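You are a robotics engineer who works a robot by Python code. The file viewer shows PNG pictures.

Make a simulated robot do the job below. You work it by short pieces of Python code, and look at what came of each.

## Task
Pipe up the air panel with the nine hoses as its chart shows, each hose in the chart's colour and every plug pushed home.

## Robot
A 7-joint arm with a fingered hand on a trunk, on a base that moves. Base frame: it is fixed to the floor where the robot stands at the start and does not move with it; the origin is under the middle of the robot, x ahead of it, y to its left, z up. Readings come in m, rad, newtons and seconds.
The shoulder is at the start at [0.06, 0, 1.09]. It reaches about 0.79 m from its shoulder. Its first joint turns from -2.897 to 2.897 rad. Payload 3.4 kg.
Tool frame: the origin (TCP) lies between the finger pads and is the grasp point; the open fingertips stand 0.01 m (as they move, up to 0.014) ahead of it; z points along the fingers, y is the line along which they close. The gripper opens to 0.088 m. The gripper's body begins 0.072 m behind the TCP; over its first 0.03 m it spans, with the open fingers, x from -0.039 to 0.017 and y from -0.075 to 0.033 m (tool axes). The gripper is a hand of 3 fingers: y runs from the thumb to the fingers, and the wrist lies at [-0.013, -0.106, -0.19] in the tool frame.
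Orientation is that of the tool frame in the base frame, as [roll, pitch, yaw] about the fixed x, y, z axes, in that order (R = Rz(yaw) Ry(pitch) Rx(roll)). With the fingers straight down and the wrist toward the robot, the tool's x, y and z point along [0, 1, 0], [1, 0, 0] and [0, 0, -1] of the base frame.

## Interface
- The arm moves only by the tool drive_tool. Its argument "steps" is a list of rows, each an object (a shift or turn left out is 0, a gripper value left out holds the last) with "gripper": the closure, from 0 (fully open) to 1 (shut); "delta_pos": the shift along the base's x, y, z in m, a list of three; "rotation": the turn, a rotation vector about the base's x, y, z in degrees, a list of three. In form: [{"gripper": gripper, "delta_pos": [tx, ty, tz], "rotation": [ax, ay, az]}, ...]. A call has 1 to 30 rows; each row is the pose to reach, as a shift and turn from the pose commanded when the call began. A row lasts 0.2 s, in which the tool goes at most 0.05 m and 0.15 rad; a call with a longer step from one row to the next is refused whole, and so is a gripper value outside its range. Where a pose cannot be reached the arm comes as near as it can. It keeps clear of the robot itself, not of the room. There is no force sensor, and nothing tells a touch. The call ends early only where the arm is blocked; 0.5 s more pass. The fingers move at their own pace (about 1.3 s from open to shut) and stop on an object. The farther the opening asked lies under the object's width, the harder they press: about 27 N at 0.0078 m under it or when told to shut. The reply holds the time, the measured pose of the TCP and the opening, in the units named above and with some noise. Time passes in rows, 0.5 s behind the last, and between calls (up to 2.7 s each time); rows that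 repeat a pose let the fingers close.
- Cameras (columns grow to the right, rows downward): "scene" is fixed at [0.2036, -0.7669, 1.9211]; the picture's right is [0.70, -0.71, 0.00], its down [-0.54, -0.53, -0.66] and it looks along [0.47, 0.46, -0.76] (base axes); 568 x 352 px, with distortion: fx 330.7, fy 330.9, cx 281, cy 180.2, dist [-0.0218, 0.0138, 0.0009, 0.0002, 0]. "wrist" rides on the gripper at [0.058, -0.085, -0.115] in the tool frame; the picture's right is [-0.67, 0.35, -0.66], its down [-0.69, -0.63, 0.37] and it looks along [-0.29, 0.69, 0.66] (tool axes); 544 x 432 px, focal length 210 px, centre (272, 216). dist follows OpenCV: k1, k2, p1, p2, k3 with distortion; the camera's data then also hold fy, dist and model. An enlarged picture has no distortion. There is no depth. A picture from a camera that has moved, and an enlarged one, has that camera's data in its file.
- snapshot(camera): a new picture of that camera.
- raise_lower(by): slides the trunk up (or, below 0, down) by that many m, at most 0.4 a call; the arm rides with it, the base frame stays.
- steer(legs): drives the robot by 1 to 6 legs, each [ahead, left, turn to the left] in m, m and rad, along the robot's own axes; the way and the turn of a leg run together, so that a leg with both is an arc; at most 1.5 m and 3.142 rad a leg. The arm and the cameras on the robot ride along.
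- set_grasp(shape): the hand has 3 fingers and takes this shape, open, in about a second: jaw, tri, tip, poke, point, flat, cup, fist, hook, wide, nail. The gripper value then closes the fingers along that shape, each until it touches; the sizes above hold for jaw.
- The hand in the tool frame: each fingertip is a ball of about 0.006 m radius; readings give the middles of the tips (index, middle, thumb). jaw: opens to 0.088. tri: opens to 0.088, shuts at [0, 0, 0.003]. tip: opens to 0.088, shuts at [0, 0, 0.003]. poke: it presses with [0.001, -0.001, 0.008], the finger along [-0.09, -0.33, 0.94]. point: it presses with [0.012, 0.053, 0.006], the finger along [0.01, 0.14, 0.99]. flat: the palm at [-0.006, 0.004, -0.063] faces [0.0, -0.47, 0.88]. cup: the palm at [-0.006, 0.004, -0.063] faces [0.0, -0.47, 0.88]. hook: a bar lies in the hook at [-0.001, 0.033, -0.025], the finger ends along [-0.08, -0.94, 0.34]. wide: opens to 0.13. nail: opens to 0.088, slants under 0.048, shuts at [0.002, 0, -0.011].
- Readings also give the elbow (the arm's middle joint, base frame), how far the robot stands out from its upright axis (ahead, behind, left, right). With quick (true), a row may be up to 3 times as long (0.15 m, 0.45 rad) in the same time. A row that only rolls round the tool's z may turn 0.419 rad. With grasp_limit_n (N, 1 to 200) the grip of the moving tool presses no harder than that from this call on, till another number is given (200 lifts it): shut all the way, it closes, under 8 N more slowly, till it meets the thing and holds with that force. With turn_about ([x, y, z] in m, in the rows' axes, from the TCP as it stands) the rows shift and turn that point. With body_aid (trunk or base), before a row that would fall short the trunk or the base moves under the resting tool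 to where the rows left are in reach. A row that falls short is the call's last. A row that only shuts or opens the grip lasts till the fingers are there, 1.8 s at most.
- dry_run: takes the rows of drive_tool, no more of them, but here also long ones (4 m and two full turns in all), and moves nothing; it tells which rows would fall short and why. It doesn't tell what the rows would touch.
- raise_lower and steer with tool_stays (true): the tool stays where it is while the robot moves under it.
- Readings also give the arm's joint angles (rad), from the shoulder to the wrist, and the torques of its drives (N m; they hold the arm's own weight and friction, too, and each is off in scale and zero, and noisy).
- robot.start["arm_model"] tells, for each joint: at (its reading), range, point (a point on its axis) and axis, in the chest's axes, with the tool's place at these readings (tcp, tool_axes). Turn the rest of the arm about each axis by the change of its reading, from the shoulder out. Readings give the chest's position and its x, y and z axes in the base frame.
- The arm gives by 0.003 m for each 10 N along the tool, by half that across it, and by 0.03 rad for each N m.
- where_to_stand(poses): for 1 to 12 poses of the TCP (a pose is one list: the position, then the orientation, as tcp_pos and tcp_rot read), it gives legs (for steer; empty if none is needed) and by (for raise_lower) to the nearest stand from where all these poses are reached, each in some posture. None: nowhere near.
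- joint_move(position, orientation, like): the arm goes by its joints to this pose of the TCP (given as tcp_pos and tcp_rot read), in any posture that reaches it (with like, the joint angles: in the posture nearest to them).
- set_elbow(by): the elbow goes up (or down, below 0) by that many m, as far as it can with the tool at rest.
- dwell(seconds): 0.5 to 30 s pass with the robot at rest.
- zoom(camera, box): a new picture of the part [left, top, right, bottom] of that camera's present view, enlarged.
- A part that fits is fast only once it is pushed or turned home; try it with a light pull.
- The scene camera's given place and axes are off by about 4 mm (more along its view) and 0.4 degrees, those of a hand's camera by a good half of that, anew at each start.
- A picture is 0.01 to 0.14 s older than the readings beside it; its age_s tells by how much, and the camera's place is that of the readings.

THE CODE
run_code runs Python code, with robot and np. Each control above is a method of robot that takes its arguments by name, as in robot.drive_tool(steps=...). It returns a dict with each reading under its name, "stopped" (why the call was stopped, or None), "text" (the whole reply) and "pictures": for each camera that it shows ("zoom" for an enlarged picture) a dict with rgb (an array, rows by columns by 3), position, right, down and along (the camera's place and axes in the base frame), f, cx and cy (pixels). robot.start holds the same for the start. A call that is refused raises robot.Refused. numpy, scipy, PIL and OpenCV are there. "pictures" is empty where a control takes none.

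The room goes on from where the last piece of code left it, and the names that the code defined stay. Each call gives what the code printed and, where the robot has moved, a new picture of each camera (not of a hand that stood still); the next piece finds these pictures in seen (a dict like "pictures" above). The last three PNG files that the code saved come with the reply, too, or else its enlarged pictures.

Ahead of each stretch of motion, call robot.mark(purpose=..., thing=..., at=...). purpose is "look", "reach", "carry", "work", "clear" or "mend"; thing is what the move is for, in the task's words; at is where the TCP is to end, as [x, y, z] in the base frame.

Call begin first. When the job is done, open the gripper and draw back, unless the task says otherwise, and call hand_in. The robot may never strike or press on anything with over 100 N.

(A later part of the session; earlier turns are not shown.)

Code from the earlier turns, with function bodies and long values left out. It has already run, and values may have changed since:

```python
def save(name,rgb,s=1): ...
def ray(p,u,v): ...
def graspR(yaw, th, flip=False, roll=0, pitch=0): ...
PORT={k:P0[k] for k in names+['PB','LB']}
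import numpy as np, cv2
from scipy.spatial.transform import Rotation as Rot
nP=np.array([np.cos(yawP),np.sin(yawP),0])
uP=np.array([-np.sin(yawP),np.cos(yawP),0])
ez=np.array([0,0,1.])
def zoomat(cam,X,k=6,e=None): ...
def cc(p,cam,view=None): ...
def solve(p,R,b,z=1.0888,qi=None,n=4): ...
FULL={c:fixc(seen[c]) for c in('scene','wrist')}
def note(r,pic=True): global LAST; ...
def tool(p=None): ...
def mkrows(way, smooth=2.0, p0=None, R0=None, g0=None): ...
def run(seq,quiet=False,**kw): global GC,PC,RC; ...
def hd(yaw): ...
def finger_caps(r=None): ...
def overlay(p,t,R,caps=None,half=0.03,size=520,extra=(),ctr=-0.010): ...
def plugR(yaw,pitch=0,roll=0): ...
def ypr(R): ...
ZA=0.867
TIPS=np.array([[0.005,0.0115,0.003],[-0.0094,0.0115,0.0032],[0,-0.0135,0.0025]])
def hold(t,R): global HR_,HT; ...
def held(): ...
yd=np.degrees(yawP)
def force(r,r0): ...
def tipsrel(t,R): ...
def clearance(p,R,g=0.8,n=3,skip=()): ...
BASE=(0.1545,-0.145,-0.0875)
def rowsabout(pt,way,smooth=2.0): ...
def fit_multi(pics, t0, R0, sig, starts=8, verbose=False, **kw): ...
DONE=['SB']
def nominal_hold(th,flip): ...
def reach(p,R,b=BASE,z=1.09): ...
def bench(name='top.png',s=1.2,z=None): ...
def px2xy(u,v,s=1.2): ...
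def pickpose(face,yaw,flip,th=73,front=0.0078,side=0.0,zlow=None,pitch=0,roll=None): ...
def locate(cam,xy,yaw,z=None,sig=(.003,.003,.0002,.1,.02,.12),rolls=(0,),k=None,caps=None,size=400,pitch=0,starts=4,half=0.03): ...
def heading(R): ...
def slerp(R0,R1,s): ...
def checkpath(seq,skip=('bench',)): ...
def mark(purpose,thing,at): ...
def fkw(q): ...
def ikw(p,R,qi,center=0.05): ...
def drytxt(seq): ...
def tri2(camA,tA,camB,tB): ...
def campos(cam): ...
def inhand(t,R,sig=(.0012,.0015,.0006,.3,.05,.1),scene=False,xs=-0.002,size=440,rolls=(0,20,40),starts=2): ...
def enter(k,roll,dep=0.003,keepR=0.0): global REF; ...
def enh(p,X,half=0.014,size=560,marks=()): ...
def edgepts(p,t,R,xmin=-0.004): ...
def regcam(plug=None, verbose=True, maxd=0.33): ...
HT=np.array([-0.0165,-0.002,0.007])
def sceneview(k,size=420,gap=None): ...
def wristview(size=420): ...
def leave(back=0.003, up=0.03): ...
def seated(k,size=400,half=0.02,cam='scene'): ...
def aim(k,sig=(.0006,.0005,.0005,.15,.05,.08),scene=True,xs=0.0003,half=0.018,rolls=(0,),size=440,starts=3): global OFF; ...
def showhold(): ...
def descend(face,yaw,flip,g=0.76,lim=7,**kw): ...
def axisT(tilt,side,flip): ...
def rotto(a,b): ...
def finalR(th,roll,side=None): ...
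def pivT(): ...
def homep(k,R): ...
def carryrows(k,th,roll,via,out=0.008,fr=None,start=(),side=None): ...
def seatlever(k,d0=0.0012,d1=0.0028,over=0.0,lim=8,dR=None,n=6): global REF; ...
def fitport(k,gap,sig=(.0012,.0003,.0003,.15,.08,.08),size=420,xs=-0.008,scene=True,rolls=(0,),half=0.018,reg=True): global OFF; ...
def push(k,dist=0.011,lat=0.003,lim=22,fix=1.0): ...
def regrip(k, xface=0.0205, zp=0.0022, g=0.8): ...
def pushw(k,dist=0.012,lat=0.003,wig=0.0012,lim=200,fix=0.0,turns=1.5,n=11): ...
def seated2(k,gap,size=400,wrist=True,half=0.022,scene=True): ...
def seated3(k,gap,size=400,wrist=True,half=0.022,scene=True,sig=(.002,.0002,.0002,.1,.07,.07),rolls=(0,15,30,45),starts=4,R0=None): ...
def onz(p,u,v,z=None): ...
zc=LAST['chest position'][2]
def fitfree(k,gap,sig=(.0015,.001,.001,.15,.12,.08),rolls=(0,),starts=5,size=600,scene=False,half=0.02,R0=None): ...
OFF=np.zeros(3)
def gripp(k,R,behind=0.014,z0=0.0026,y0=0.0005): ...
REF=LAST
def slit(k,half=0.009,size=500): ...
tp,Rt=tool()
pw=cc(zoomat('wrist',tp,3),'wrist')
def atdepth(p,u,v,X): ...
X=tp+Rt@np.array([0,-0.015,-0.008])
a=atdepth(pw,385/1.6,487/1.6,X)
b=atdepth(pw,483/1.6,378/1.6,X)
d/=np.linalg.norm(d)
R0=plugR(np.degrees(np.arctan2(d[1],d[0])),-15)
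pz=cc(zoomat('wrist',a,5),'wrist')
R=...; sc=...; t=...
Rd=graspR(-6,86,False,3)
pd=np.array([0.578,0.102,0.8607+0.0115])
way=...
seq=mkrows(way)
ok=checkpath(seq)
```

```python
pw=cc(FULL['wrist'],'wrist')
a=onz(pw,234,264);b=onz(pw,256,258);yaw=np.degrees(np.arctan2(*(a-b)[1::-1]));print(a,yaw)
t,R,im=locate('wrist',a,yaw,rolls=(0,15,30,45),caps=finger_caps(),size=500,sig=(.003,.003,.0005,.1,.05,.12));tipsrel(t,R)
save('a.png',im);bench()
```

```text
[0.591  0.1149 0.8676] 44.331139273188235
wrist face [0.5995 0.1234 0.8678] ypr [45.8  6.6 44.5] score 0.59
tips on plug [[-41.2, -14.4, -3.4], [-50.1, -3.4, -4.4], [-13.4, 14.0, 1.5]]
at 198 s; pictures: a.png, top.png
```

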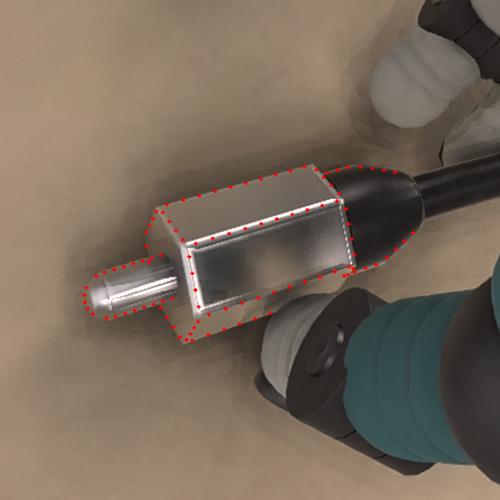

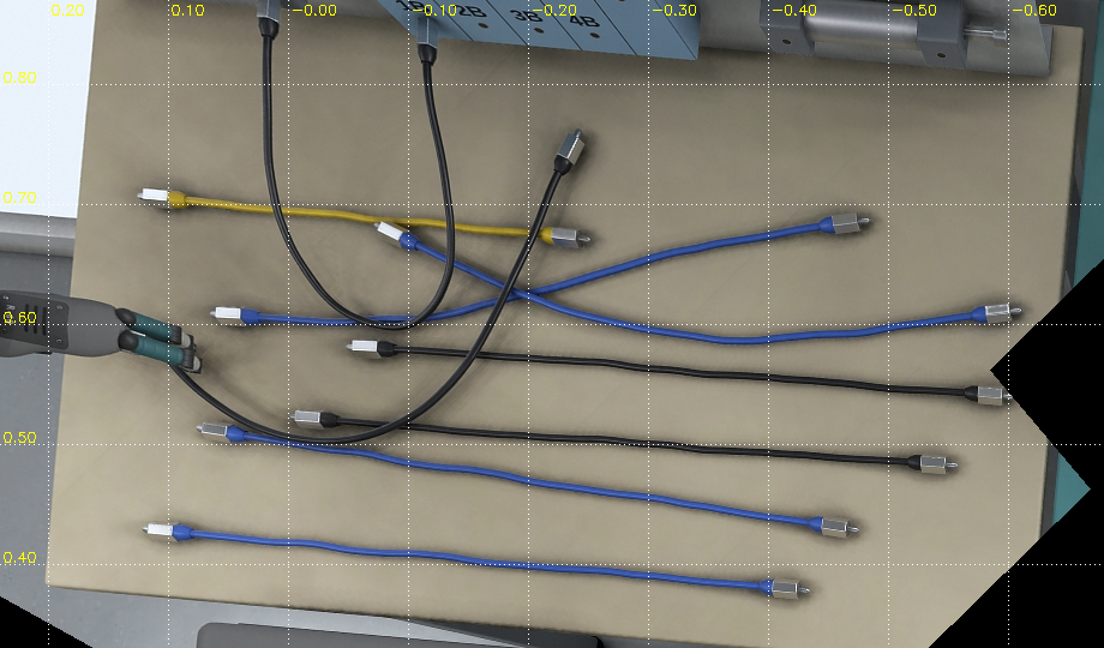

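```python
face=t.copy();face[2]=ZA;yaw=46
kw=dict(th=89,roll=3,front=0.0085,side=-0.0005,zlow=-0.003)
pg,Rg=pickpose(face,yaw,False,**kw);mark('mend','black hose plug, new grip',pg)
th_=np.array([0,-0.02,0.003]);ph=pg+0.004*ez-0.003*hd(yaw+90)
seq=rowsabout(th_,[dict(p=ph+Rg@th_,R=Rg,w=0.13)],1.5);print(drytxt(seq))
r=run(seq)
t,R,im=locate('wrist',face-0.01*hd(yaw),yaw,rolls=(0,15,30,45),caps=finger_caps(),size=500,sig=(.003,.003,.0005,.1,.05,.12));tipsrel(t,R)
save('a.png',im)
```

```text
every row is in reach
t 200.7 stopped None tcp [0.5943, 0.112, 0.8735] open 0.0253 tips [[0.0044, 0.0194, 0.003], [-0.0098, 0.0197, 0.002], [-0.0007, -0.0203, 0.0031]] 
 q [-1.414, 0.824, -0.665, 1.674, -0.176, 0.777, 1.738] tau [-0.07, -10.33, -3.43, -3.73, -0.29, 0.1, 0.0] elbow [0.288, 0.048, 1.2485] trunk [-0.563, 0.027]
 off (mm, mrad) [ 0.1 -0.1  0.9] [-0.6  0.8 -1.2]
wrist face [0.5992 0.1271 0.8675] ypr [49.8 -0.7  0.7] score 0.63
tips on plug [[-13.2, -25.9, 2.2], [-27.4, -25.3, 3.1], [-15.6, 14.0, 4.1]]
at 201 s; pictures: scene, wrist, a.png
```

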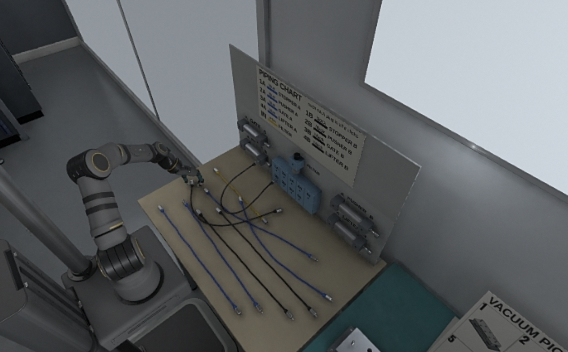

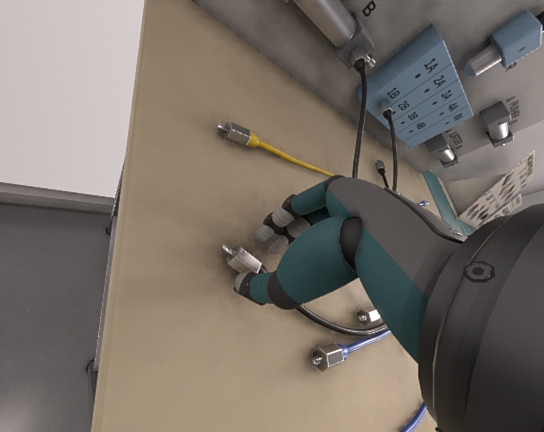

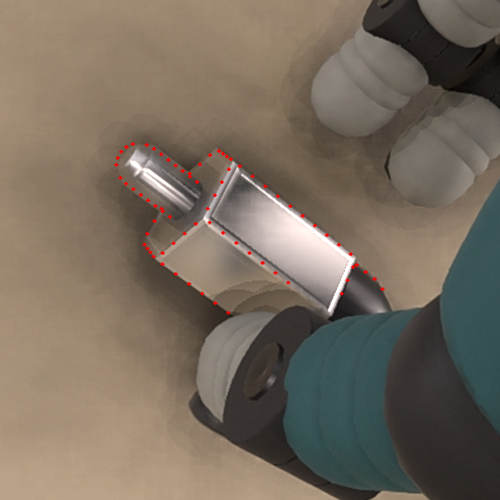

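```python
face=t.copy();face[2]=ZA;yaw=heading(R)
kw=dict(th=89,roll=3,front=0.009,side=-0.0015,zlow=-0.003)
pg,Rg=pickpose(face,yaw,False,**kw)
seq=mkrows([dict(p=pg+0.002*ez,R=Rg,v=0.006),dict(p=pg,v=0.004)],1)
r=run(seq+[(pg,Rg,1.0)],grasp_limit_n=10)
t,R,im=inhand(face,plugR(yaw),rolls=(0,-15,-30,15));tipsrel(t,R);save('a.png',im)
```

```text
t 202.7 stopped None tcp [0.5915, 0.1154, 0.8703] open 0.0115 tips [[0.0053, 0.0112, 0.0025], [-0.0085, 0.0114, 0.0035], [-0.0009, -0.0105, 0.0021]] 
 q [-1.415, 0.819, -0.656, 1.693, -0.197, 0.726, 1.703] tau [0.76, -9.73, -2.47, -3.19, -0.09, 0.03, -0.04] elbow [0.2812, 0.0469, 1.2491] trunk [-0.563, 0.027]
 off (mm, mrad) [0.3 1.5 1.6] [ 0.  -0.4  3.5]
score 0.57 [0.6019 0.1266 0.8681] [50.5 -2.1 -6.2]
in hand: face [14.1  0.6  2.3] pinch [0.1 0.8 2.5] tilt 91.0 side -0.7
tips on plug [[-8.9, -10.5, -0.6], [-22.7, -10.5, -1.4], [-14.8, 11.2, 1.0]]
at 203 s; pictures: scene, wrist, a.png
```

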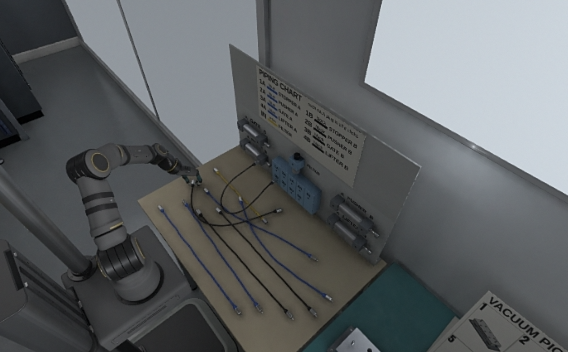

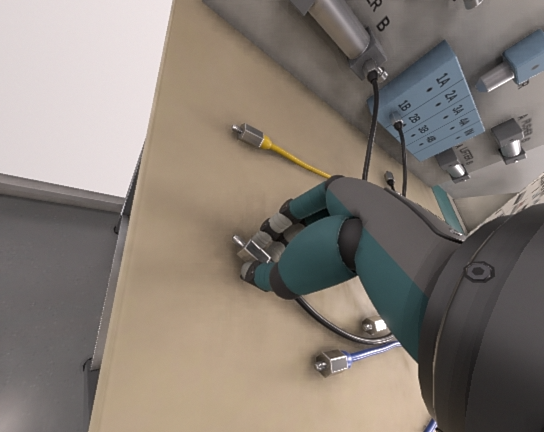

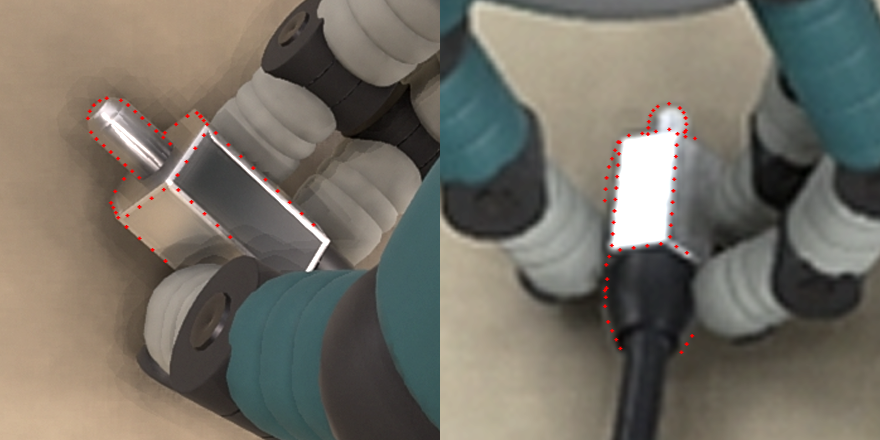

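```python
def lift(h=0.012,dxy=(0,0,0.012),lim=10,rolls=(0,-15,-30),scene=False):
    p1=PC+h*ez;seq=mkrows([dict(p=p1,v=0.004),dict(p=p1+np.array(dxy),v=0.01)],1.2)
    r=run(seq,grasp_limit_n=lim,quiet=True);print('open',r['opening'],r['fingertips'])
    t,R=held();t,R,im=inhand(t,R,rolls=rolls,scene=scene);tipsrel(t,R)
    a=HR_[:,0];pz=(HT-a*HT[0]/a[0])[2];tp,Rt=tool();yv=R.T@Rt[:,1];mis=(np.degrees(np.arctan2(yv[2],yv[1]))%60)-30
    print('depth %.1f flats off by %.0f'%(pz*1e3,mis))
    return r['opening']>0.008 and abs(pz-0.002)<0.003 and abs(mis)<17,im
mark('carry','black hose, plug for GATE B',PORT['GB']-0.03*nP)
ok,im0=lift()
if ok:
    seq=carryrows('GB',69,40,[np.array([0.60,0.11,0.98]),np.array([0.65,0.05,1.06]),np.array([0.73,-0.02,1.07])],fr=[0.1,0.5,0.92])
    ok=checkpath(seq)
if ok:
    r=run(seq,grasp_limit_n=12)
    t,R,im=aim('GB',sig=(.001,.0007,.001,.15,.1,.06),scene=False);save('a.png',np.hstack([im0[:,:440],im[:,:440]]))
else: save('a.png',im0)
```

```text
off (mm, mrad) [ 0.3 -0.1  0.2] [0.2 2.  4.7]
open 0.0115 [[0.0053, 0.0112, 0.0025], [-0.0085, 0.0114, 0.0035], [0.0005, -0.0097, 0.0013]]
score 0.50 [0.6028 0.1244 0.8908] [ 46.   -3.3 -12.5]
in hand: face [14.2  1.7  2.1] pinch [0.2 0.7 2.8] tilt 92.6 side 3.8
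tips on plug [[-8.2, -10.1, -0.6], [-22.0, -11.2, -1.0], [-14.4, 10.3, 2.0]]
depth 2.8 flats off by -14
at home [('finger-GB', 5.2), ('thumb-GB', 11.7), ('finger-Grod', 12.9)] reach 0.540
16 rows; least clearance (15, ('finger-GB', 19.8)) every row is in reach
t 208.8 stopped None tcp [0.7948, -0.0353, 1.0465] open 0.0107 tips [[0.0053, 0.0112, 0.0025], [-0.0085, 0.0114, 0.0035], [0.0005, -0.0097, 0.0013]] 
 q [-0.658, 0.757, -0.695, 1.117, 0.483, 1.079, 1.778] tau [0.52, -11.78, -2.34, -4.8, 0.05, -0.25, -0.03] elbow [0.3917, -0.0626, 1.2632] trunk [-0.563, 0.027]
 off (mm, mrad) [1.6 0.6 1.1] [-2.8 -1.4  3.2]
reg [('GA', 0.72), ('1A', 0.69), ('2A', 0.71), ('3A', 0.67), ('2B', 0.65), ('4A', 0.73), ('3B', 0.61)] res 4.6 hand shift (in,left,up) [-0.7  0.4 -0.3]
score 0.60 roll 19
in hand: face [14.9  0.5  0.7] pinch [1.1 0.8 2.7] tilt 98.2 side -1.0
tip to GB: in -7.8 left 0.5 up 4.7 | axis left -14.6 up 25.1 deg
at 209 s; pictures: scene, wrist, a.png
```

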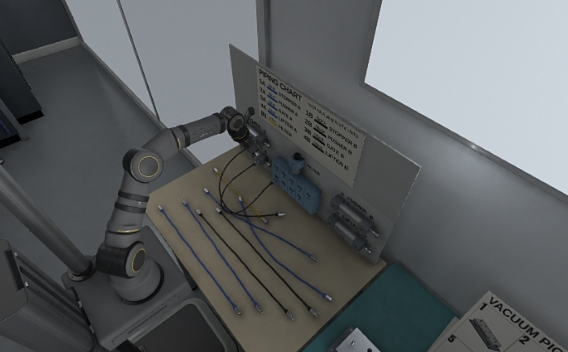

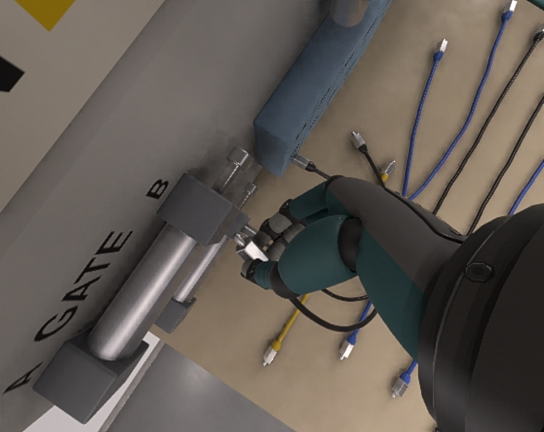

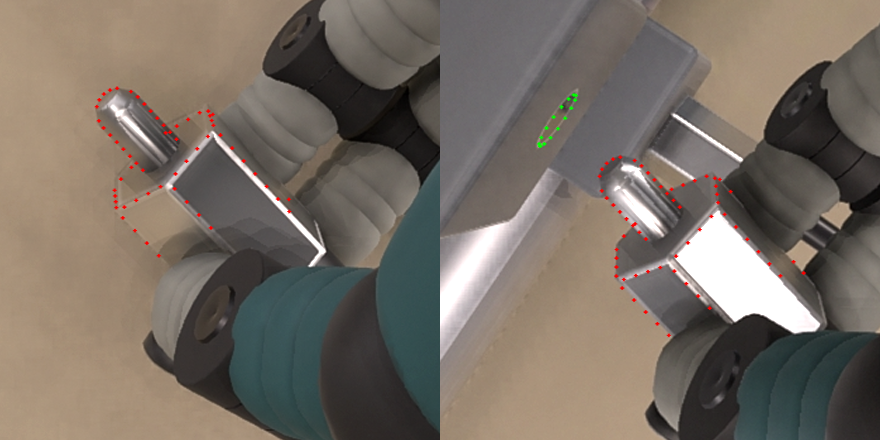

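```python
mark('work','black hose plug into GATE B',homep('GB',RC))
r=seatlever('GB',d0=0.0005,d1=0.0012,over=2);print(force(r,REF))
t,R,pw,im=fitfree('GB',0.007,size=600);hold(t-OFF,R);showhold();save('a.png',im)
```

```text
t 211.0 stopped None tcp [0.8013, -0.0437, 1.0523] open 0.0093 tips [[0.0053, 0.0112, 0.0025], [-0.0103, 0.0112, 0.0028], [0.0005, -0.0097, 0.0013]] 
 q [-0.618, 0.784, -0.686, 1.052, 0.492, 1.114, 1.77] tau [1.18, -14.8, -3.46, -6.0, -0.02, -0.96, 0.03] elbow [0.3999, -0.0648, 1.2601] trunk [-0.563, 0.027]
 off (mm, mrad) [ 0.1  2.5 -0.2] [-1.8 -0.8  1.4]
[ 1.1 -1.   4.7]
score 0.63 gap 9.0 roll 19 tip to GB: in 0.9 left 0.9 up 1.5 | axis left -4.4 up 6.1 deg
tips on plug [[-8.1, -9.6, -5.8], [-23.2, -7.7, -9.4], [-14.2, 6.0, 7.6]]
cam to port [  17.6   18.4 -151.5]
in hand: face [13.4  0.6  6.3] pinch [-0.2 -0.2  3.1] tilt 76.6 side 3.4
at 211 s; pictures: scene, wrist, a.png
```

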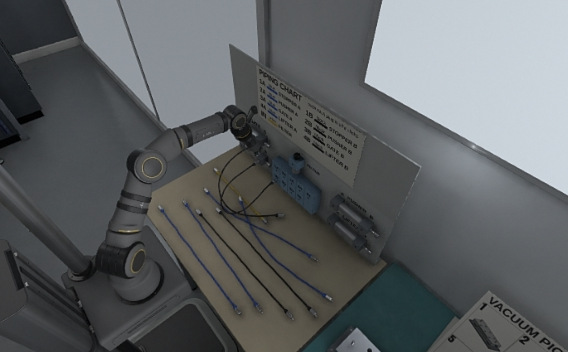

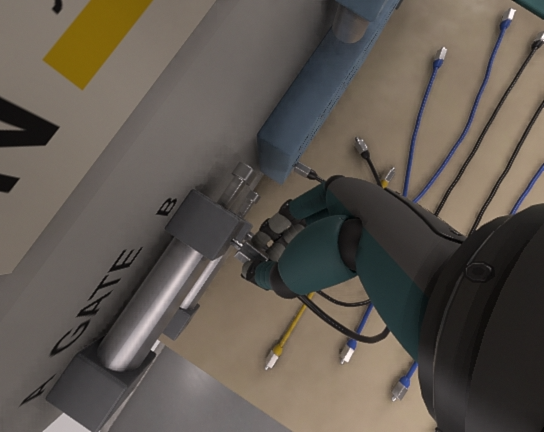

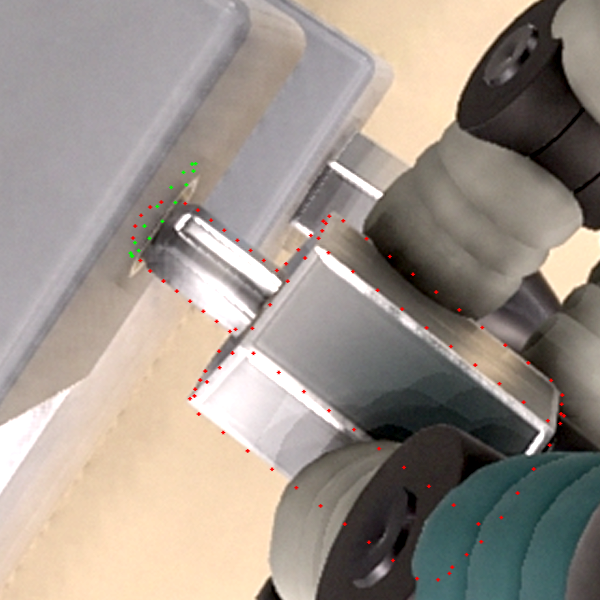

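```python
def perp(v): v=v-nP*(v@nP);return v/np.linalg.norm(v)
def straighten(R,adv=0.0018,gain=1.15,lim=8):
    a=R[:,0];pv,s=pivT();c=(a-nP*(a@nP))*(s+0.0085)*gain;p0=PC.copy()
    r=run([(p0+c*f+adv*nP*min(1,f*1.5),RC,1.0) for f in (0.35,0.7,1.0)],grasp_limit_n=lim,quiet=True);print('force',force(r,REF));return r
def press(k,gap,over=0.0085,lat=0.0022,down=0.0006):
    y=perp(-RC[:,1]);z=perp(RC[:,2]);p0=PC+down*z;D=gap+over;n=int(np.ceil(D/0.0026))
    seq=[(p0,RC,1.0)]+[(p0+d*nP+y*lat*np.clip((d-0.001)/0.008,0,1),RC,1.0) for d in np.linspace(0,D,n+1)[1:]]
    r=run(seq+[seq[-1]],grasp_limit_n=200);print('force',force(r,REF));return r
def cant(R): return np.degrees(np.arccos(R[:,0]@nP))
r=straighten(R)
OFF=regcam(plug=held())
t,R,pw,im=fitfree('GB',0.0068,size=600);hold(t-OFF,R);showhold();save('a.png',im)
```

```text
off (mm, mrad) [0.3 0.6 0.9] [-2.2 -3.1  0.7]
force [2.3 0.4 3.1]
reg [('GB', 0.58)] res 0.0 hand shift (in,left,up) [-0.7 -1.  -0.1]
score 0.66 gap 7.2 roll 20 tip to GB: in 2.8 left -1.5 up 0.5 | axis left 0.1 up 1.7 deg
tips on plug [[-7.9, -10.9, -2.6], [-22.5, -7.8, -7.3], [-13.9, 5.3, 10.3]]
cam to port [  15.9   23.5 -155.1]
in hand: face [11.5  1.6 10.1] pinch [-1.7  0.9  5.3] tilt 70.1 side 2.8
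at 212 s; pictures: scene, wrist, a.png
```

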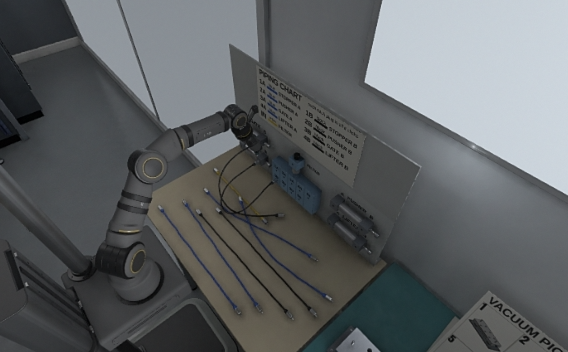

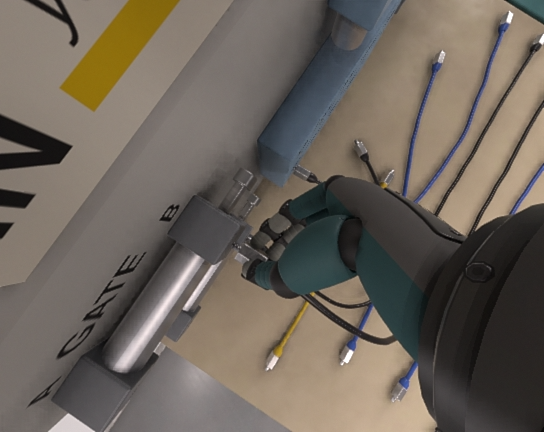

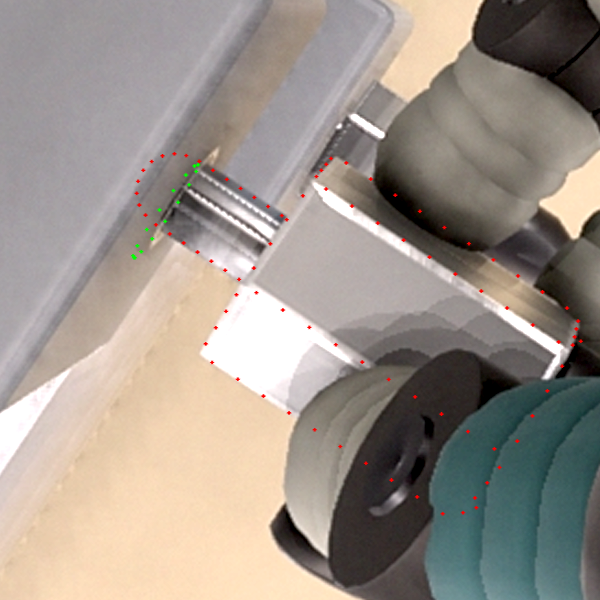

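```python
r=press('GB',0.0066,over=0.009);OFF=np.zeros(3)
t,R,pw,im=fitfree('GB',0.0003,size=500);save('a.png',np.hstack([im,slit('GB')]))
```

```text
t 213.8 stopped None tcp [0.8139, -0.0491, 1.0586] open 0.008 tips [[0.0034, 0.0104, 0.0033], [-0.0118, 0.0131, 0.0031], [-0.0039, -0.0064, 0.0015]] 
 q [-0.546, 0.857, -0.672, 0.895, 0.506, 1.189, 1.785] tau [-1.16, -12.24, -0.73, -7.93, 1.39, -3.66, 0.25] elbow [0.4169, -0.0725, 1.2387] trunk [-0.563, 0.027]
 off (mm, mrad) [-2.9 -3.3  4.4] [-6.8 -0.5  0.6]
force [17.1  7.6 -0.9]
score 0.64 gap 3.7 roll 24 tip to GB: in 6.2 left -0.0 up 0.1 | axis left -5.2 up -0.5 deg
tips on plug [[1.8, -12.8, 1.3], [-12.2, -13.5, -5.2], [-8.0, -0.5, 10.9]]
cam to port [   2.4   23.8 -160.3]
cam standoff 2.4
at 215 s; pictures: scene, wrist, a.png
```

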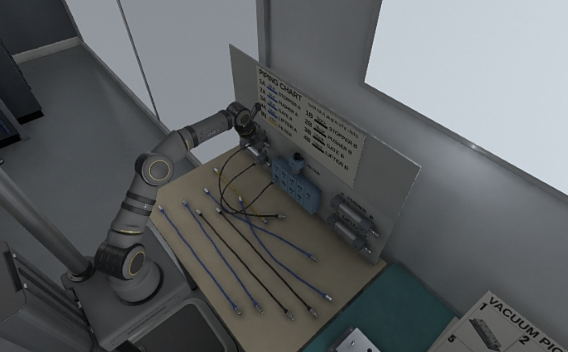

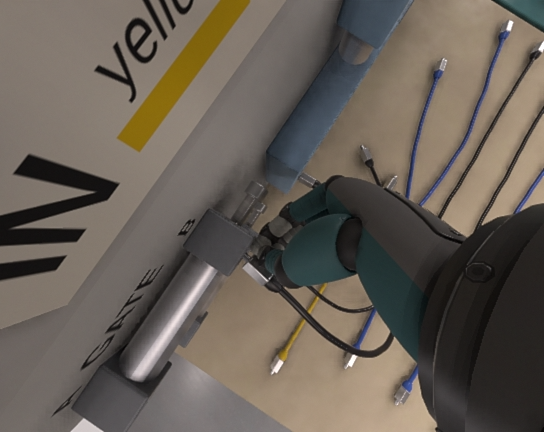

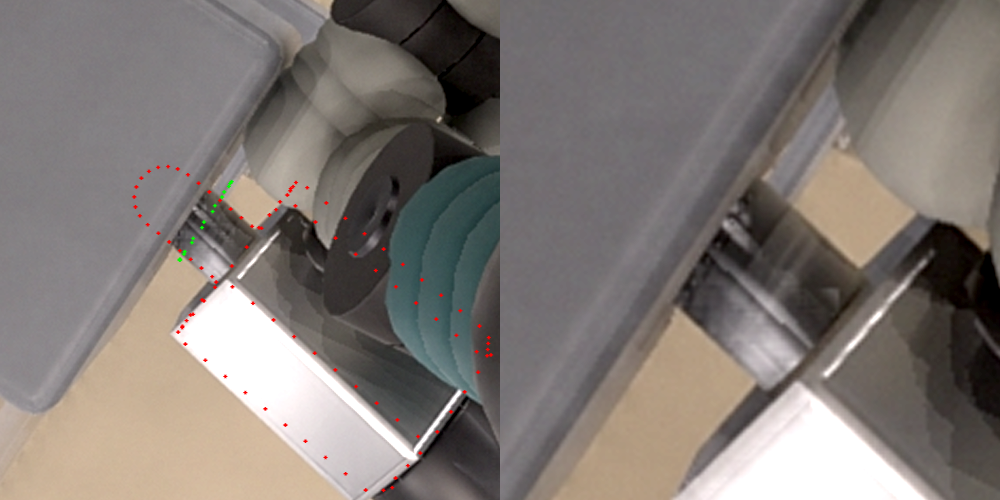

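```python
tp,Rt=tool();pa=(tp+np.array(LAST['tcp_pos']))/2
p1=gripp('GB',RC,0.005+0.0145,z0=0.002)+0.0015*uP-0.0012*ez;d=p1-pa;print((np.array([d@nP,d@uP,d[2]])*1e3).round(1),(Rt.T@d*1e3).round(1))
mark('mend','black hose plug in GATE B',p1)
pu=pa-0.002*nP
seq=[(pu,RC,0.74),(pu+(p1-pu)*np.array([0.7,0.4,0.4]),RC,0.74),(p1,RC,0.74)]
r=run(seq,grasp_limit_n=200);print(force(r,REF))
OFF=np.zeros(3)
t,R,pw,im=fitfree('GB',0.005,size=600,sig=(.002,.002,.002,.2,.15,.12),rolls=(0,-20,20));save('a.png',np.hstack([im,slit('GB',size=600)]))
```

```text
[-11.6   6.2  -8.6] [-14.6  -0.1   5.7]
t 216.1 stopped None tcp [0.8053, -0.0406, 1.0509] open 0.0237 tips [[0.0044, 0.0175, 0.0033], [-0.0098, 0.0168, 0.0033], [-0.0003, -0.0198, 0.0018]] 
 q [-0.625, 0.806, -0.717, 1.025, 0.524, 1.129, 1.766] tau [-0.01, -12.37, -2.45, -4.49, -0.01, -0.26, -0.03] elbow [0.4023, -0.0652, 1.2517] trunk [-0.563, 0.027]
 off (mm, mrad) [ 1.   1.3 -1. ] [-3.3 -3.5  0.5]
[-0.6  0.   0.6]
score 0.65 gap 5.1 roll 18 tip to GB: in 4.8 left -0.1 up -2.0 | axis left -6.9 up 2.9 deg
tips on plug [[-7.1, -12.8, -10.2], [-20.9, -11.3, -13.6], [-16.8, 14.6, 13.7]]
cam to port [  14.    17.5 -149.6]
cam standoff 14.0
at 216 s; pictures: scene, wrist, a.png
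```

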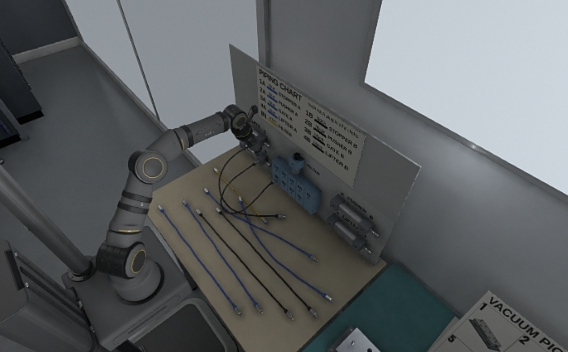

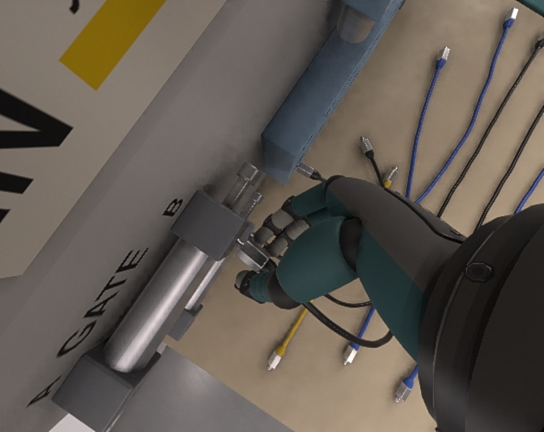

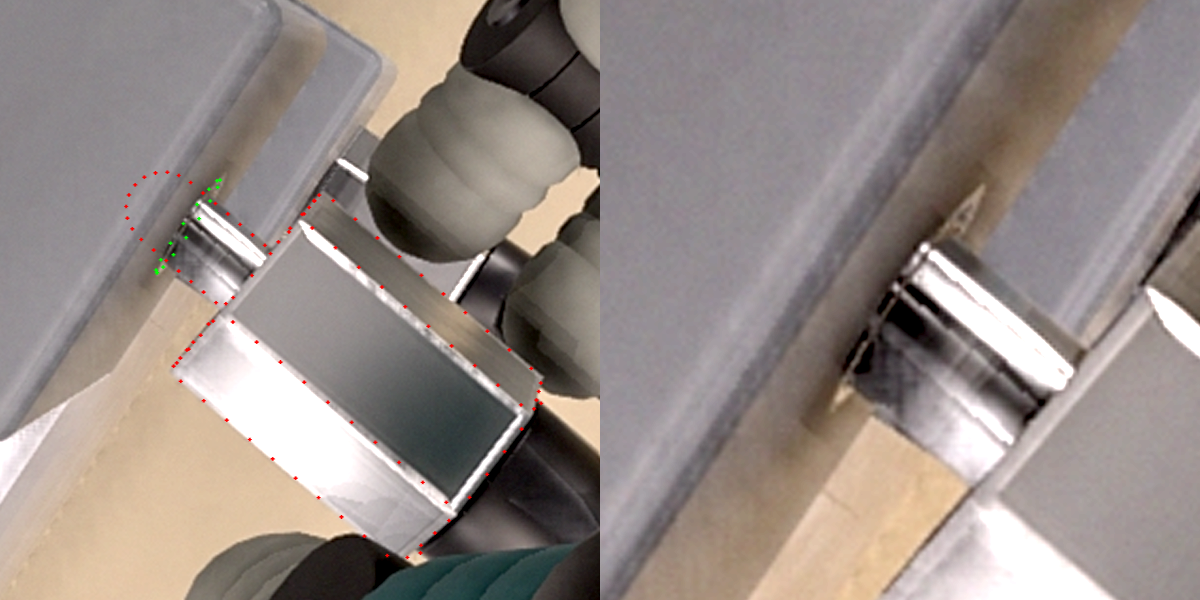

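```python
REF=LAST
R1=Rot.from_rotvec(nP*np.radians(4)).as_matrix()@RC;pv=np.array([0,0.0005,0.002]);p1=PC+RC@pv-R1@pv-0.0015*nP-0.0003*ez
seq=[(p1,R1,0.78),(p1,R1,1.0),(p1-0.0012*uP+0.0004*ez,R1,1.0),(p1-0.0025*uP+0.0008*ez,R1,1.0)]
r=run(seq,grasp_limit_n=12);print(force(r,REF))
t,R,pw,im=fitfree('GB',0.005,size=600,sig=(.002,.002,.001,.2,.1,.1));hold(t-OFF,R);showhold();save('a.png',im)
```

```text
t 218.8 stopped None tcp [0.8035, -0.0438, 1.0505] open 0.0099 tips [[0.0054, 0.0109, 0.0028], [-0.0099, 0.0092, 0.0025], [-0.0002, -0.0112, 0.003]] 
 q [-0.597, 0.771, -0.686, 1.077, 0.571, 1.1, 1.726] tau [1.09, -13.82, -3.42, -4.97, -0.12, -0.37, -0.01] elbow [0.4, -0.0728, 1.257] trunk [-0.563, 0.027]
 off (mm, mrad) [ 0.6  0.  -1.2] [-6.2 -3.9  1.7]
[-0.6 -1.7  2.6]
score 0.62 gap 5.4 roll 19 tip to GB: in 4.6 left -1.5 up -0.2 | axis left -0.8 up 2.8 deg
tips on plug [[-9.6, -8.4, -7.2], [-24.2, -4.5, -9.8], [-15.9, 8.7, 6.5]]
cam to port [  15.9   31.4 -148.3]
in hand: face [14.8  0.3  6.6] pinch [ 1.5 -0.3  2.2] tilt 71.5 side 2.7
at 219 s; pictures: scene, wrist, a.png
```

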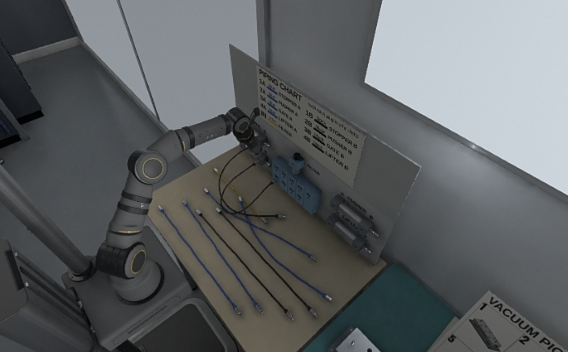

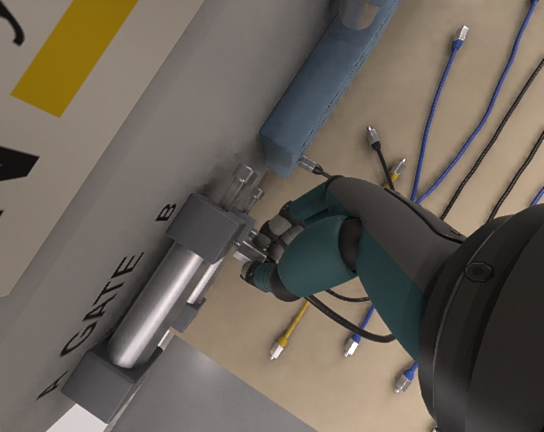

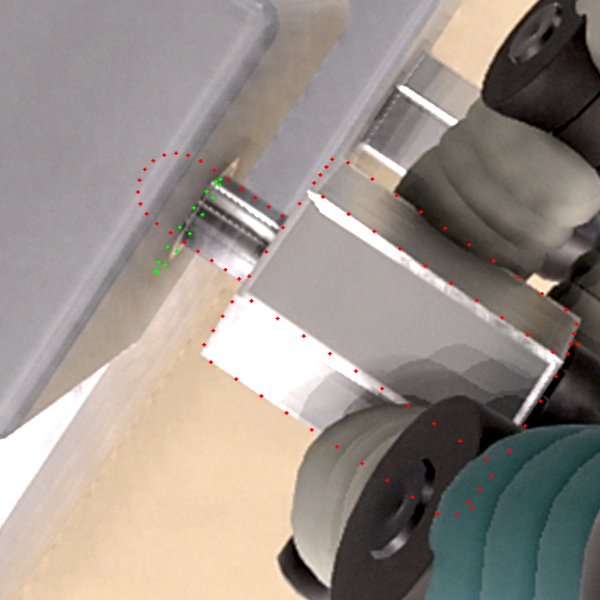

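```python
mark('work','black hose plug into GATE B',PC+0.006*nP)
r=press('GB',0.005,over=0.0095,down=0.0)
t,R,pw,im=fitfree('GB',0.0003,size=500);save('a.png',np.hstack([im,slit('GB')]))
```

```text
t 220.6 stopped None tcp [0.8113, -0.0445, 1.0519] open 0.0073 tips [[0.0054, 0.0099, 0.003], [-0.0099, 0.0092, 0.0025], [-0.0009, -0.01, 0.002]] 
 q [-0.548, 0.831, -0.672, 0.967, 0.583, 1.157, 1.742] tau [2.24, -18.35, -4.83, -11.02, 1.0, -5.17, 0.45] elbow [0.4086, -0.0761, 1.2445] trunk [-0.563, 0.027]
 off (mm, mrad) [-7.  -0.  -1.1] [-1.7 10.6  3.3]
force [21.   2.4  8.9]
score 0.65 gap -0.1 roll 18 tip to GB: in 10.1 left 0.0 up -1.2 | axis left 1.4 up -1.3 deg
tips on plug [[-8.1, -7.4, -5.5], [-22.5, -3.8, -9.5], [-15.5, 7.7, 6.9]]
cam to port [   6.7   31.  -149.7]
cam standoff 6.7
at 221 s; pictures: scene, wrist, a.png
```

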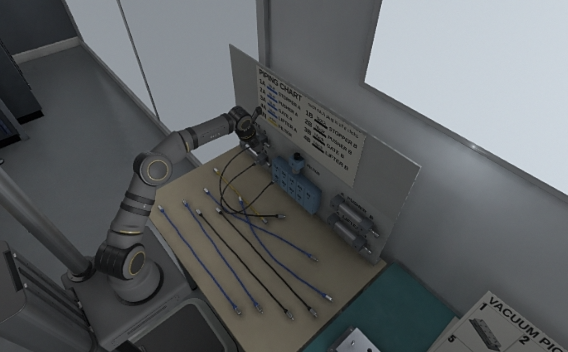

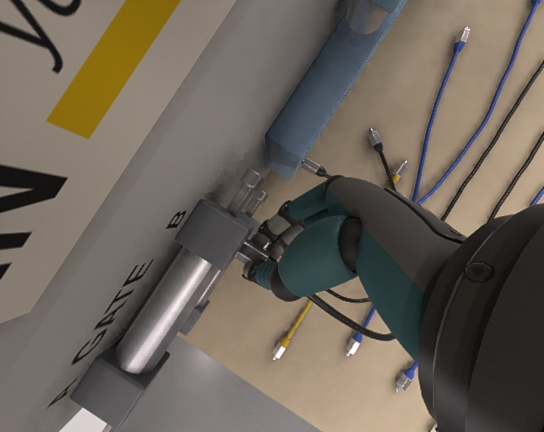

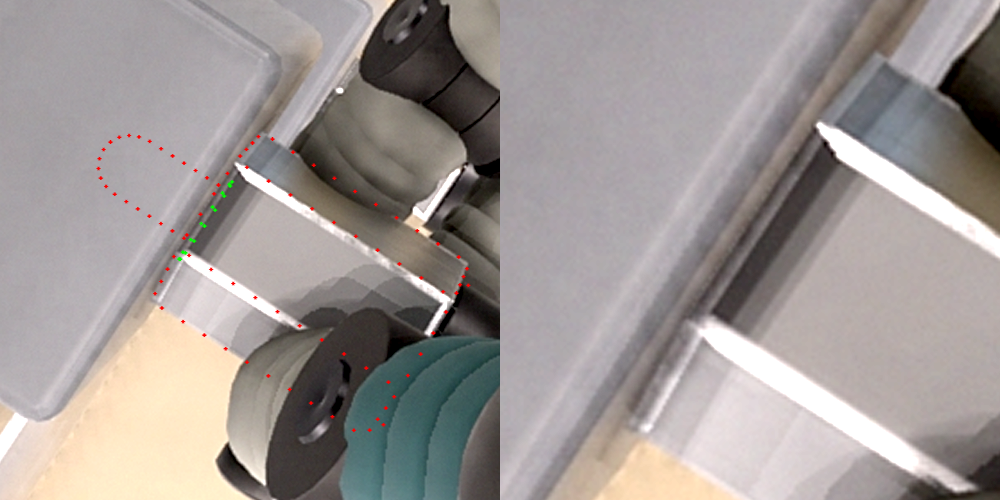

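```python
def trypull(F=None,lat=0.0022,want=3.5):
    F=force(LAST,REF) if F is None else F;D=(F[0]+want)/2.25e3;y=perp(-RC[:,1]);p0=PC.copy()
    r=run([(p0-D*f*nP-y*lat*min(1,f*1.3),RC,1.0) for f in (0.35,0.7,1.0)],quiet=True);print('pull',force(r,REF));return r
r=trypull();save('a.png',slit('GB'));bench()
```

```text
off (mm, mrad) [ 2.6 -0.2 -0.2] [-1.7 -2.1  0.2]
pull [-3.2 -1.3  2.1]
cam standoff 10.0
at 222 s; pictures: scene, wrist, a.png, top.png
```

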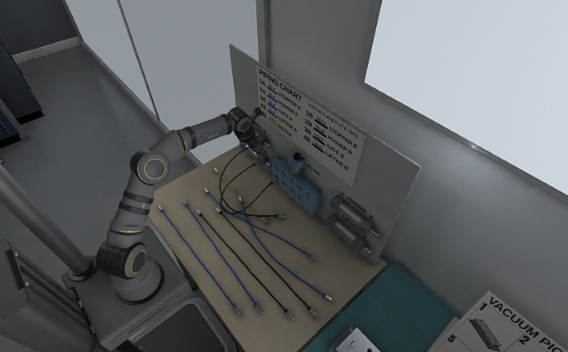

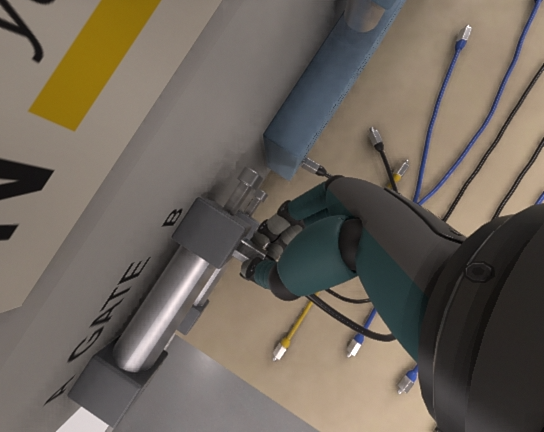

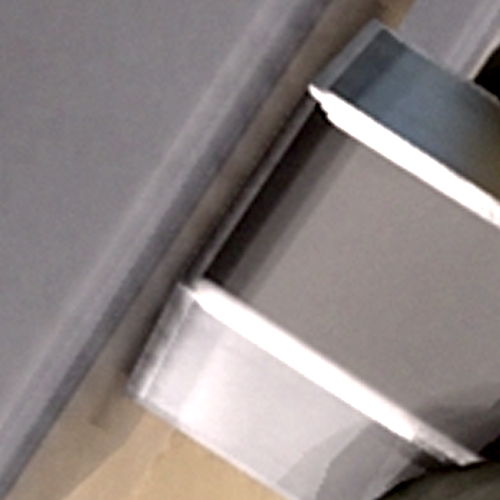

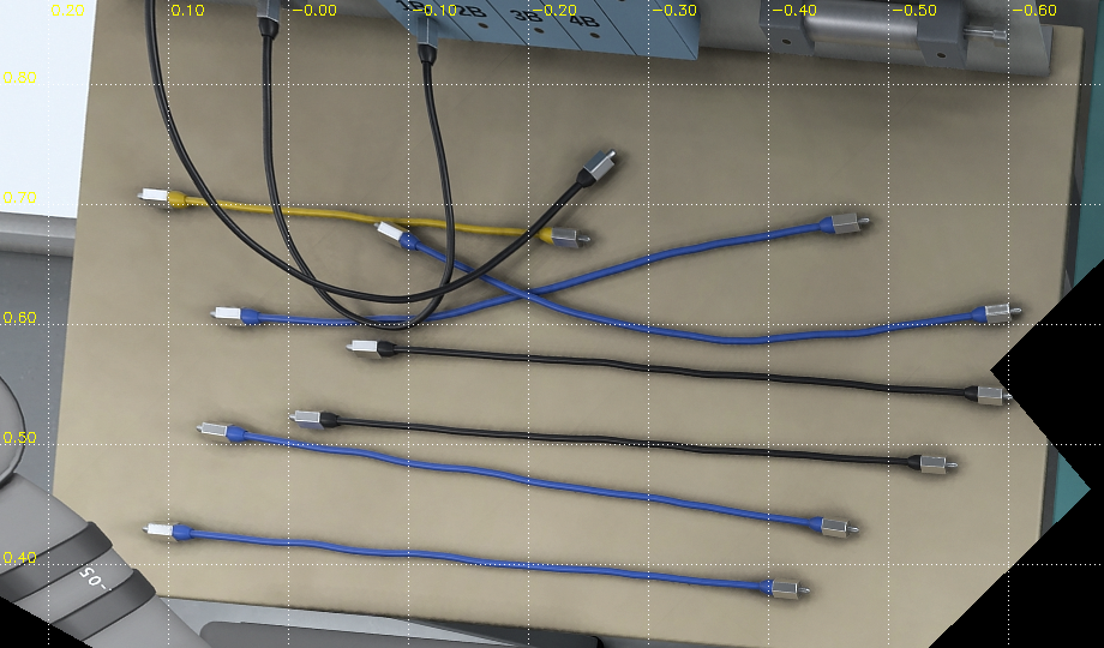

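```python
DONE.append('GB')
i1=slit('1B',0.016,500);i2=slit('SB',0.016,500)
xy=px2xy(600,166);t2,R2_,im2=locate('scene',xy,-48,rolls=(0,15,30,45),size=500)
save('a.png',np.hstack([i1,i2,im2]));print(TIPS)
face=t2.copy();face[2]=ZA;yaw=heading(R2_)
kw=dict(th=89,roll=10,front=0.007,side=-0.0005,zlow=-0.003)
pg,Rg=pickpose(face,yaw,True,**kw);print(clearance(pg,Rg,0.76,3,skip=('bench',)),reach(pg,Rg,BASE,zc),((TIPS@Rg.T+pg-face)@plugR(yaw)*1e3).round(1))
rows,p2=leave(0.0015)
way=[dict(p=p2+np.array([-0.05,-0.03,0.01]),R=slerp(RC,Rg,0.12),v=0.03),dict(p=np.array([0.69,-0.17,1.03]),R=slerp(RC,Rg,0.6)),dict(p=pg+np.array([-0.01,0,0.085]),R=Rg),dict(p=pg+0.04*ez,v=0.025)]
seq=rows+mkrows(way,p0=p2,g0=0.76);print(checkpath(seq[3:]))
```

```text
cam standoff 10.0
cam standoff 10.0
scene face [ 0.7396 -0.2653  0.8676] ypr [-45.2   0.3   1.6] score 0.65
[[ 0.005   0.0115  0.003 ]
 [-0.0094  0.0115  0.0032]
 [ 0.     -0.0135  0.0025]]
[('finger-valve', 38.0), ('palm-valve', 44.0), ('finger-hose1B', 65.2)] 0.4727010100265743 [[-21.4  11.9   0.8]
 [ -7.   11.9   0.8]
 [-16.4 -12.9  -3. ]]
24 rows; least clearance (0, ('thumb-plugGB', 23.1)) every row is in reach
True
at 222 s; pictures: scene, wrist, a.png
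```

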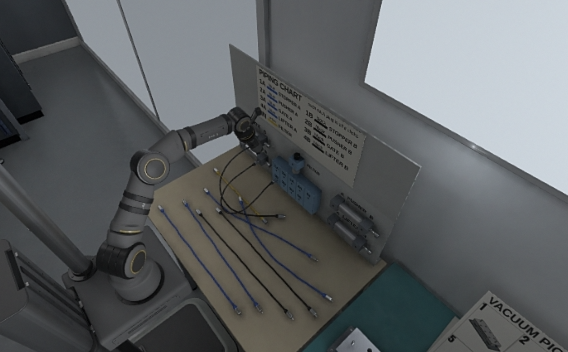

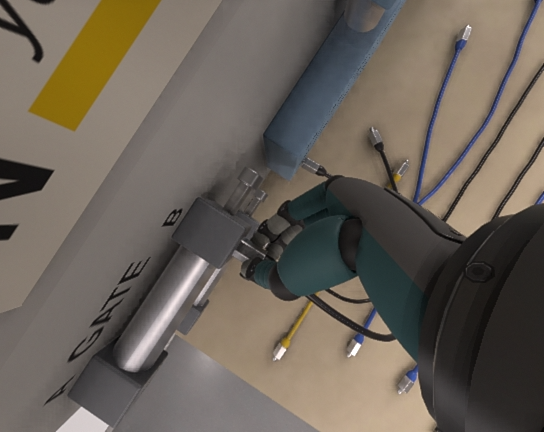

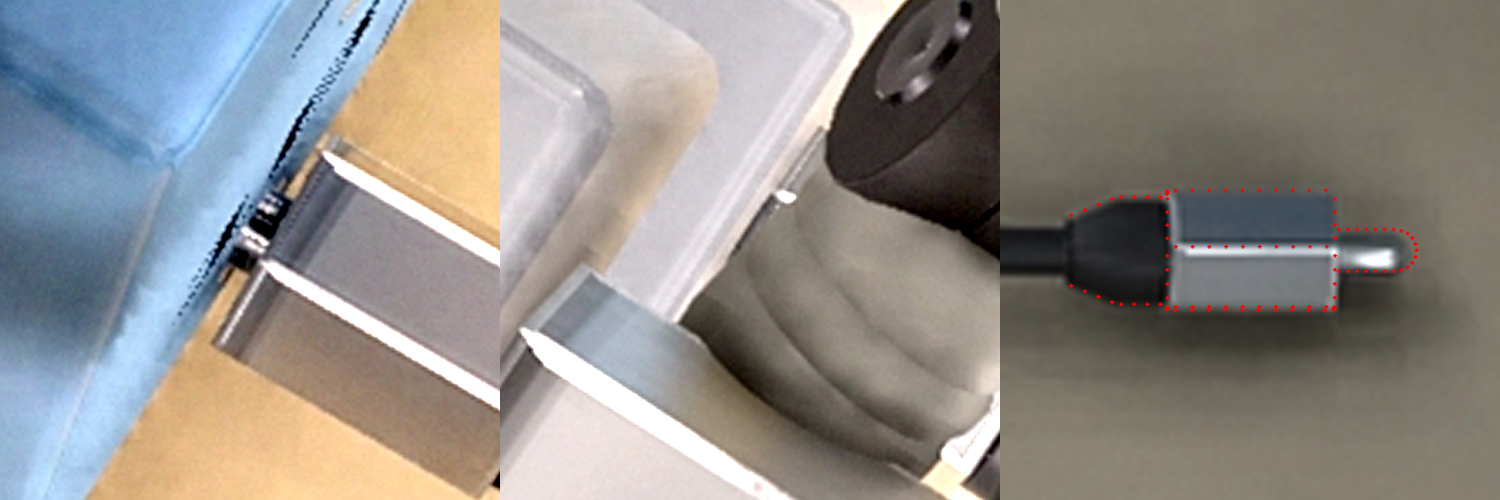

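```python
t,R,im=seated3('1B',0.002,size=500);save('a.png',im)
def insR(roll,flip,th=69,side=0):
    R=graspR(yd,th,flip,roll);return rotto(R@axisT(th,side,flip),nP)@R
for roll in (15,20,25,30,35,40,45):
    Rr=insR(roll,False);p=gripp('1B',Rr,0.0145);q,e=solve(p,Rr,BASE,zc)
    print(roll,clearance(p,Rr,0.8,4,skip=('plug1B','hose1B')),'reach %.3f'%reach(p,Rr,BASE,zc),q.round(2),round(e,4))
```

```text
1B score 0.53 gap 0.8 roll 8 tip to 1B: in 9.1 left -0.1 up 0.4 | axis left 2.4 up 3.4 deg
15 [('finger-valve', 5.2), ('thumb-valve', 10.7), ('cam-Grod', 19.5), ('cam-plate', 23.4)] reach 0.514 [-0.6   0.97 -0.69  1.17  0.12  0.9   1.9 ] 0.0
20 [('finger-valve', 5.2), ('thumb-valve', 10.7), ('cam-plate', 23.4), ('cam-Grod', 24.4)] reach 0.511 [-0.54  0.93 -0.63  1.2   0.16  0.88  1.85] 0.0
25 [('finger-valve', 5.2), ('thumb-valve', 10.7), ('cam-plate', 23.4), ('palm-valve', 24.9)] reach 0.508 [-0.48  0.89 -0.56  1.22  0.2   0.86  1.81] 0.0
30 [('finger-valve', 5.2), ('thumb-valve', 10.7), ('cam-plate', 23.4), ('palm-valve', 24.9)] reach 0.506 [-0.4   0.86 -0.49  1.23  0.24  0.84  1.76] 0.0
35 [('finger-valve', 5.2), ('thumb-valve', 10.7), ('cam-plate', 23.4), ('palm-valve', 24.9)] reach 0.505 [-0.32  0.84 -0.4   1.24  0.28  0.83  1.71] 0.0
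40 [('finger-valve', 5.2), ('thumb-valve', 10.7), ('cam-plate', 23.4), ('palm-valve', 24.9)] reach 0.503 [-0.23  0.82 -0.32  1.25  0.33  0.82  1.66] 0.0
45 [('finger-valve', 5.2), ('thumb-valve', 10.7), ('cam-filter', 14.6), ('cam-plate', 23.4)] reach 0.503 [-0.14  0.82 -0.23  1.26  0.37  0.82  1.61] 0.0
at 222 s; pictures: a.png
```

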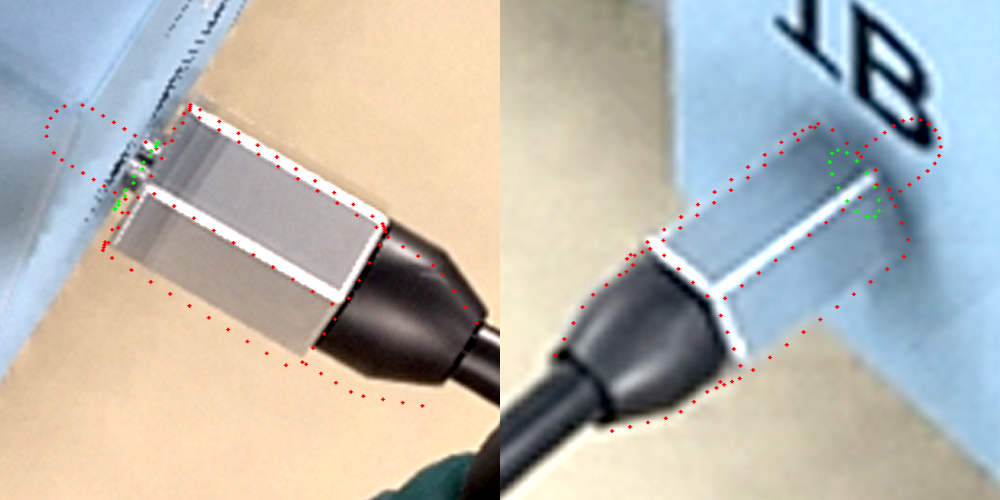

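```python
R1=insR(38,False);pgr=gripp('1B',R1,0.0016+0.0152,z0=0.0022)-0.0007*uP-0.0005*ez
rows,p2=leave(0.0015)
way=[dict(p=(p2+pgr-0.035*R1[:,2])/2-0.02*nP,R=R1,v=0.035),dict(p=pgr-0.03*R1[:,2]-0.003*nP,v=0.03),dict(p=pgr,v=0.009)]
seq=mkrows(way,p0=p2,g0=0.76);DONE.remove('1B');ok=checkpath(seq);DONE.append('1B')
if ok:
    mark('clear','black hose plug in GATE B',p2);run(rows,quiet=True)
    mark('mend','black hose plug in 1B',pgr);r=run(seq)
    OFF=regcam();t,R,pw,im=fitfree('1B',0.0016,size=600,sig=(.002,.001,.001,.2,.08,.08),R0=plugR(yd,0,8));hold(t-OFF,R);showhold();save('a.png',np.hstack([im,slit('1B',size=600)]))
```

```text
11 rows; least clearance (10, ('finger-valve', 7.3)) every row is in reach
 off (mm, mrad) [-0.1  0.9 -0.4] [-2.3 -3.9 -1. ]
t 226.3 stopped None tcp [0.7969, -0.1552, 0.9313] open 0.0231 tips [[0.005, 0.0168, 0.0037], [-0.0088, 0.0158, 0.0027], [-0.0007, -0.0174, 0.0018]] 
 q [-0.431, 0.892, -0.63, 1.255, 0.588, 0.869, 1.534] tau [-0.15, -13.15, -2.8, -3.96, -0.02, -0.34, 0.06] elbow [0.4271, -0.0971, 1.2308] trunk [-0.563, 0.027]
 off (mm, mrad) [1.1 0.8 0.9] [-1.  -2.4  0.2]
reg [] res 0.0 hand shift (in,left,up) [0. 0. 0.]
score 0.58 gap 0.4 roll 1 tip to 1B: in 9.6 left -0.2 up 0.6 | axis left 2.8 up 2.4 deg
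tips on plug [[-11.5, -12.3, -9.4], [-24.7, -8.4, -11.5], [-15.4, 15.1, 11.6]]
cam to port [   5.6   15.7 -152.5]
in hand: face [14.8  0.6  7.6] pinch [1.7 1.5 2.6] tilt 69.1 side -3.6
cam standoff 5.6
at 226 s; pictures: scene, wrist, a.png
```

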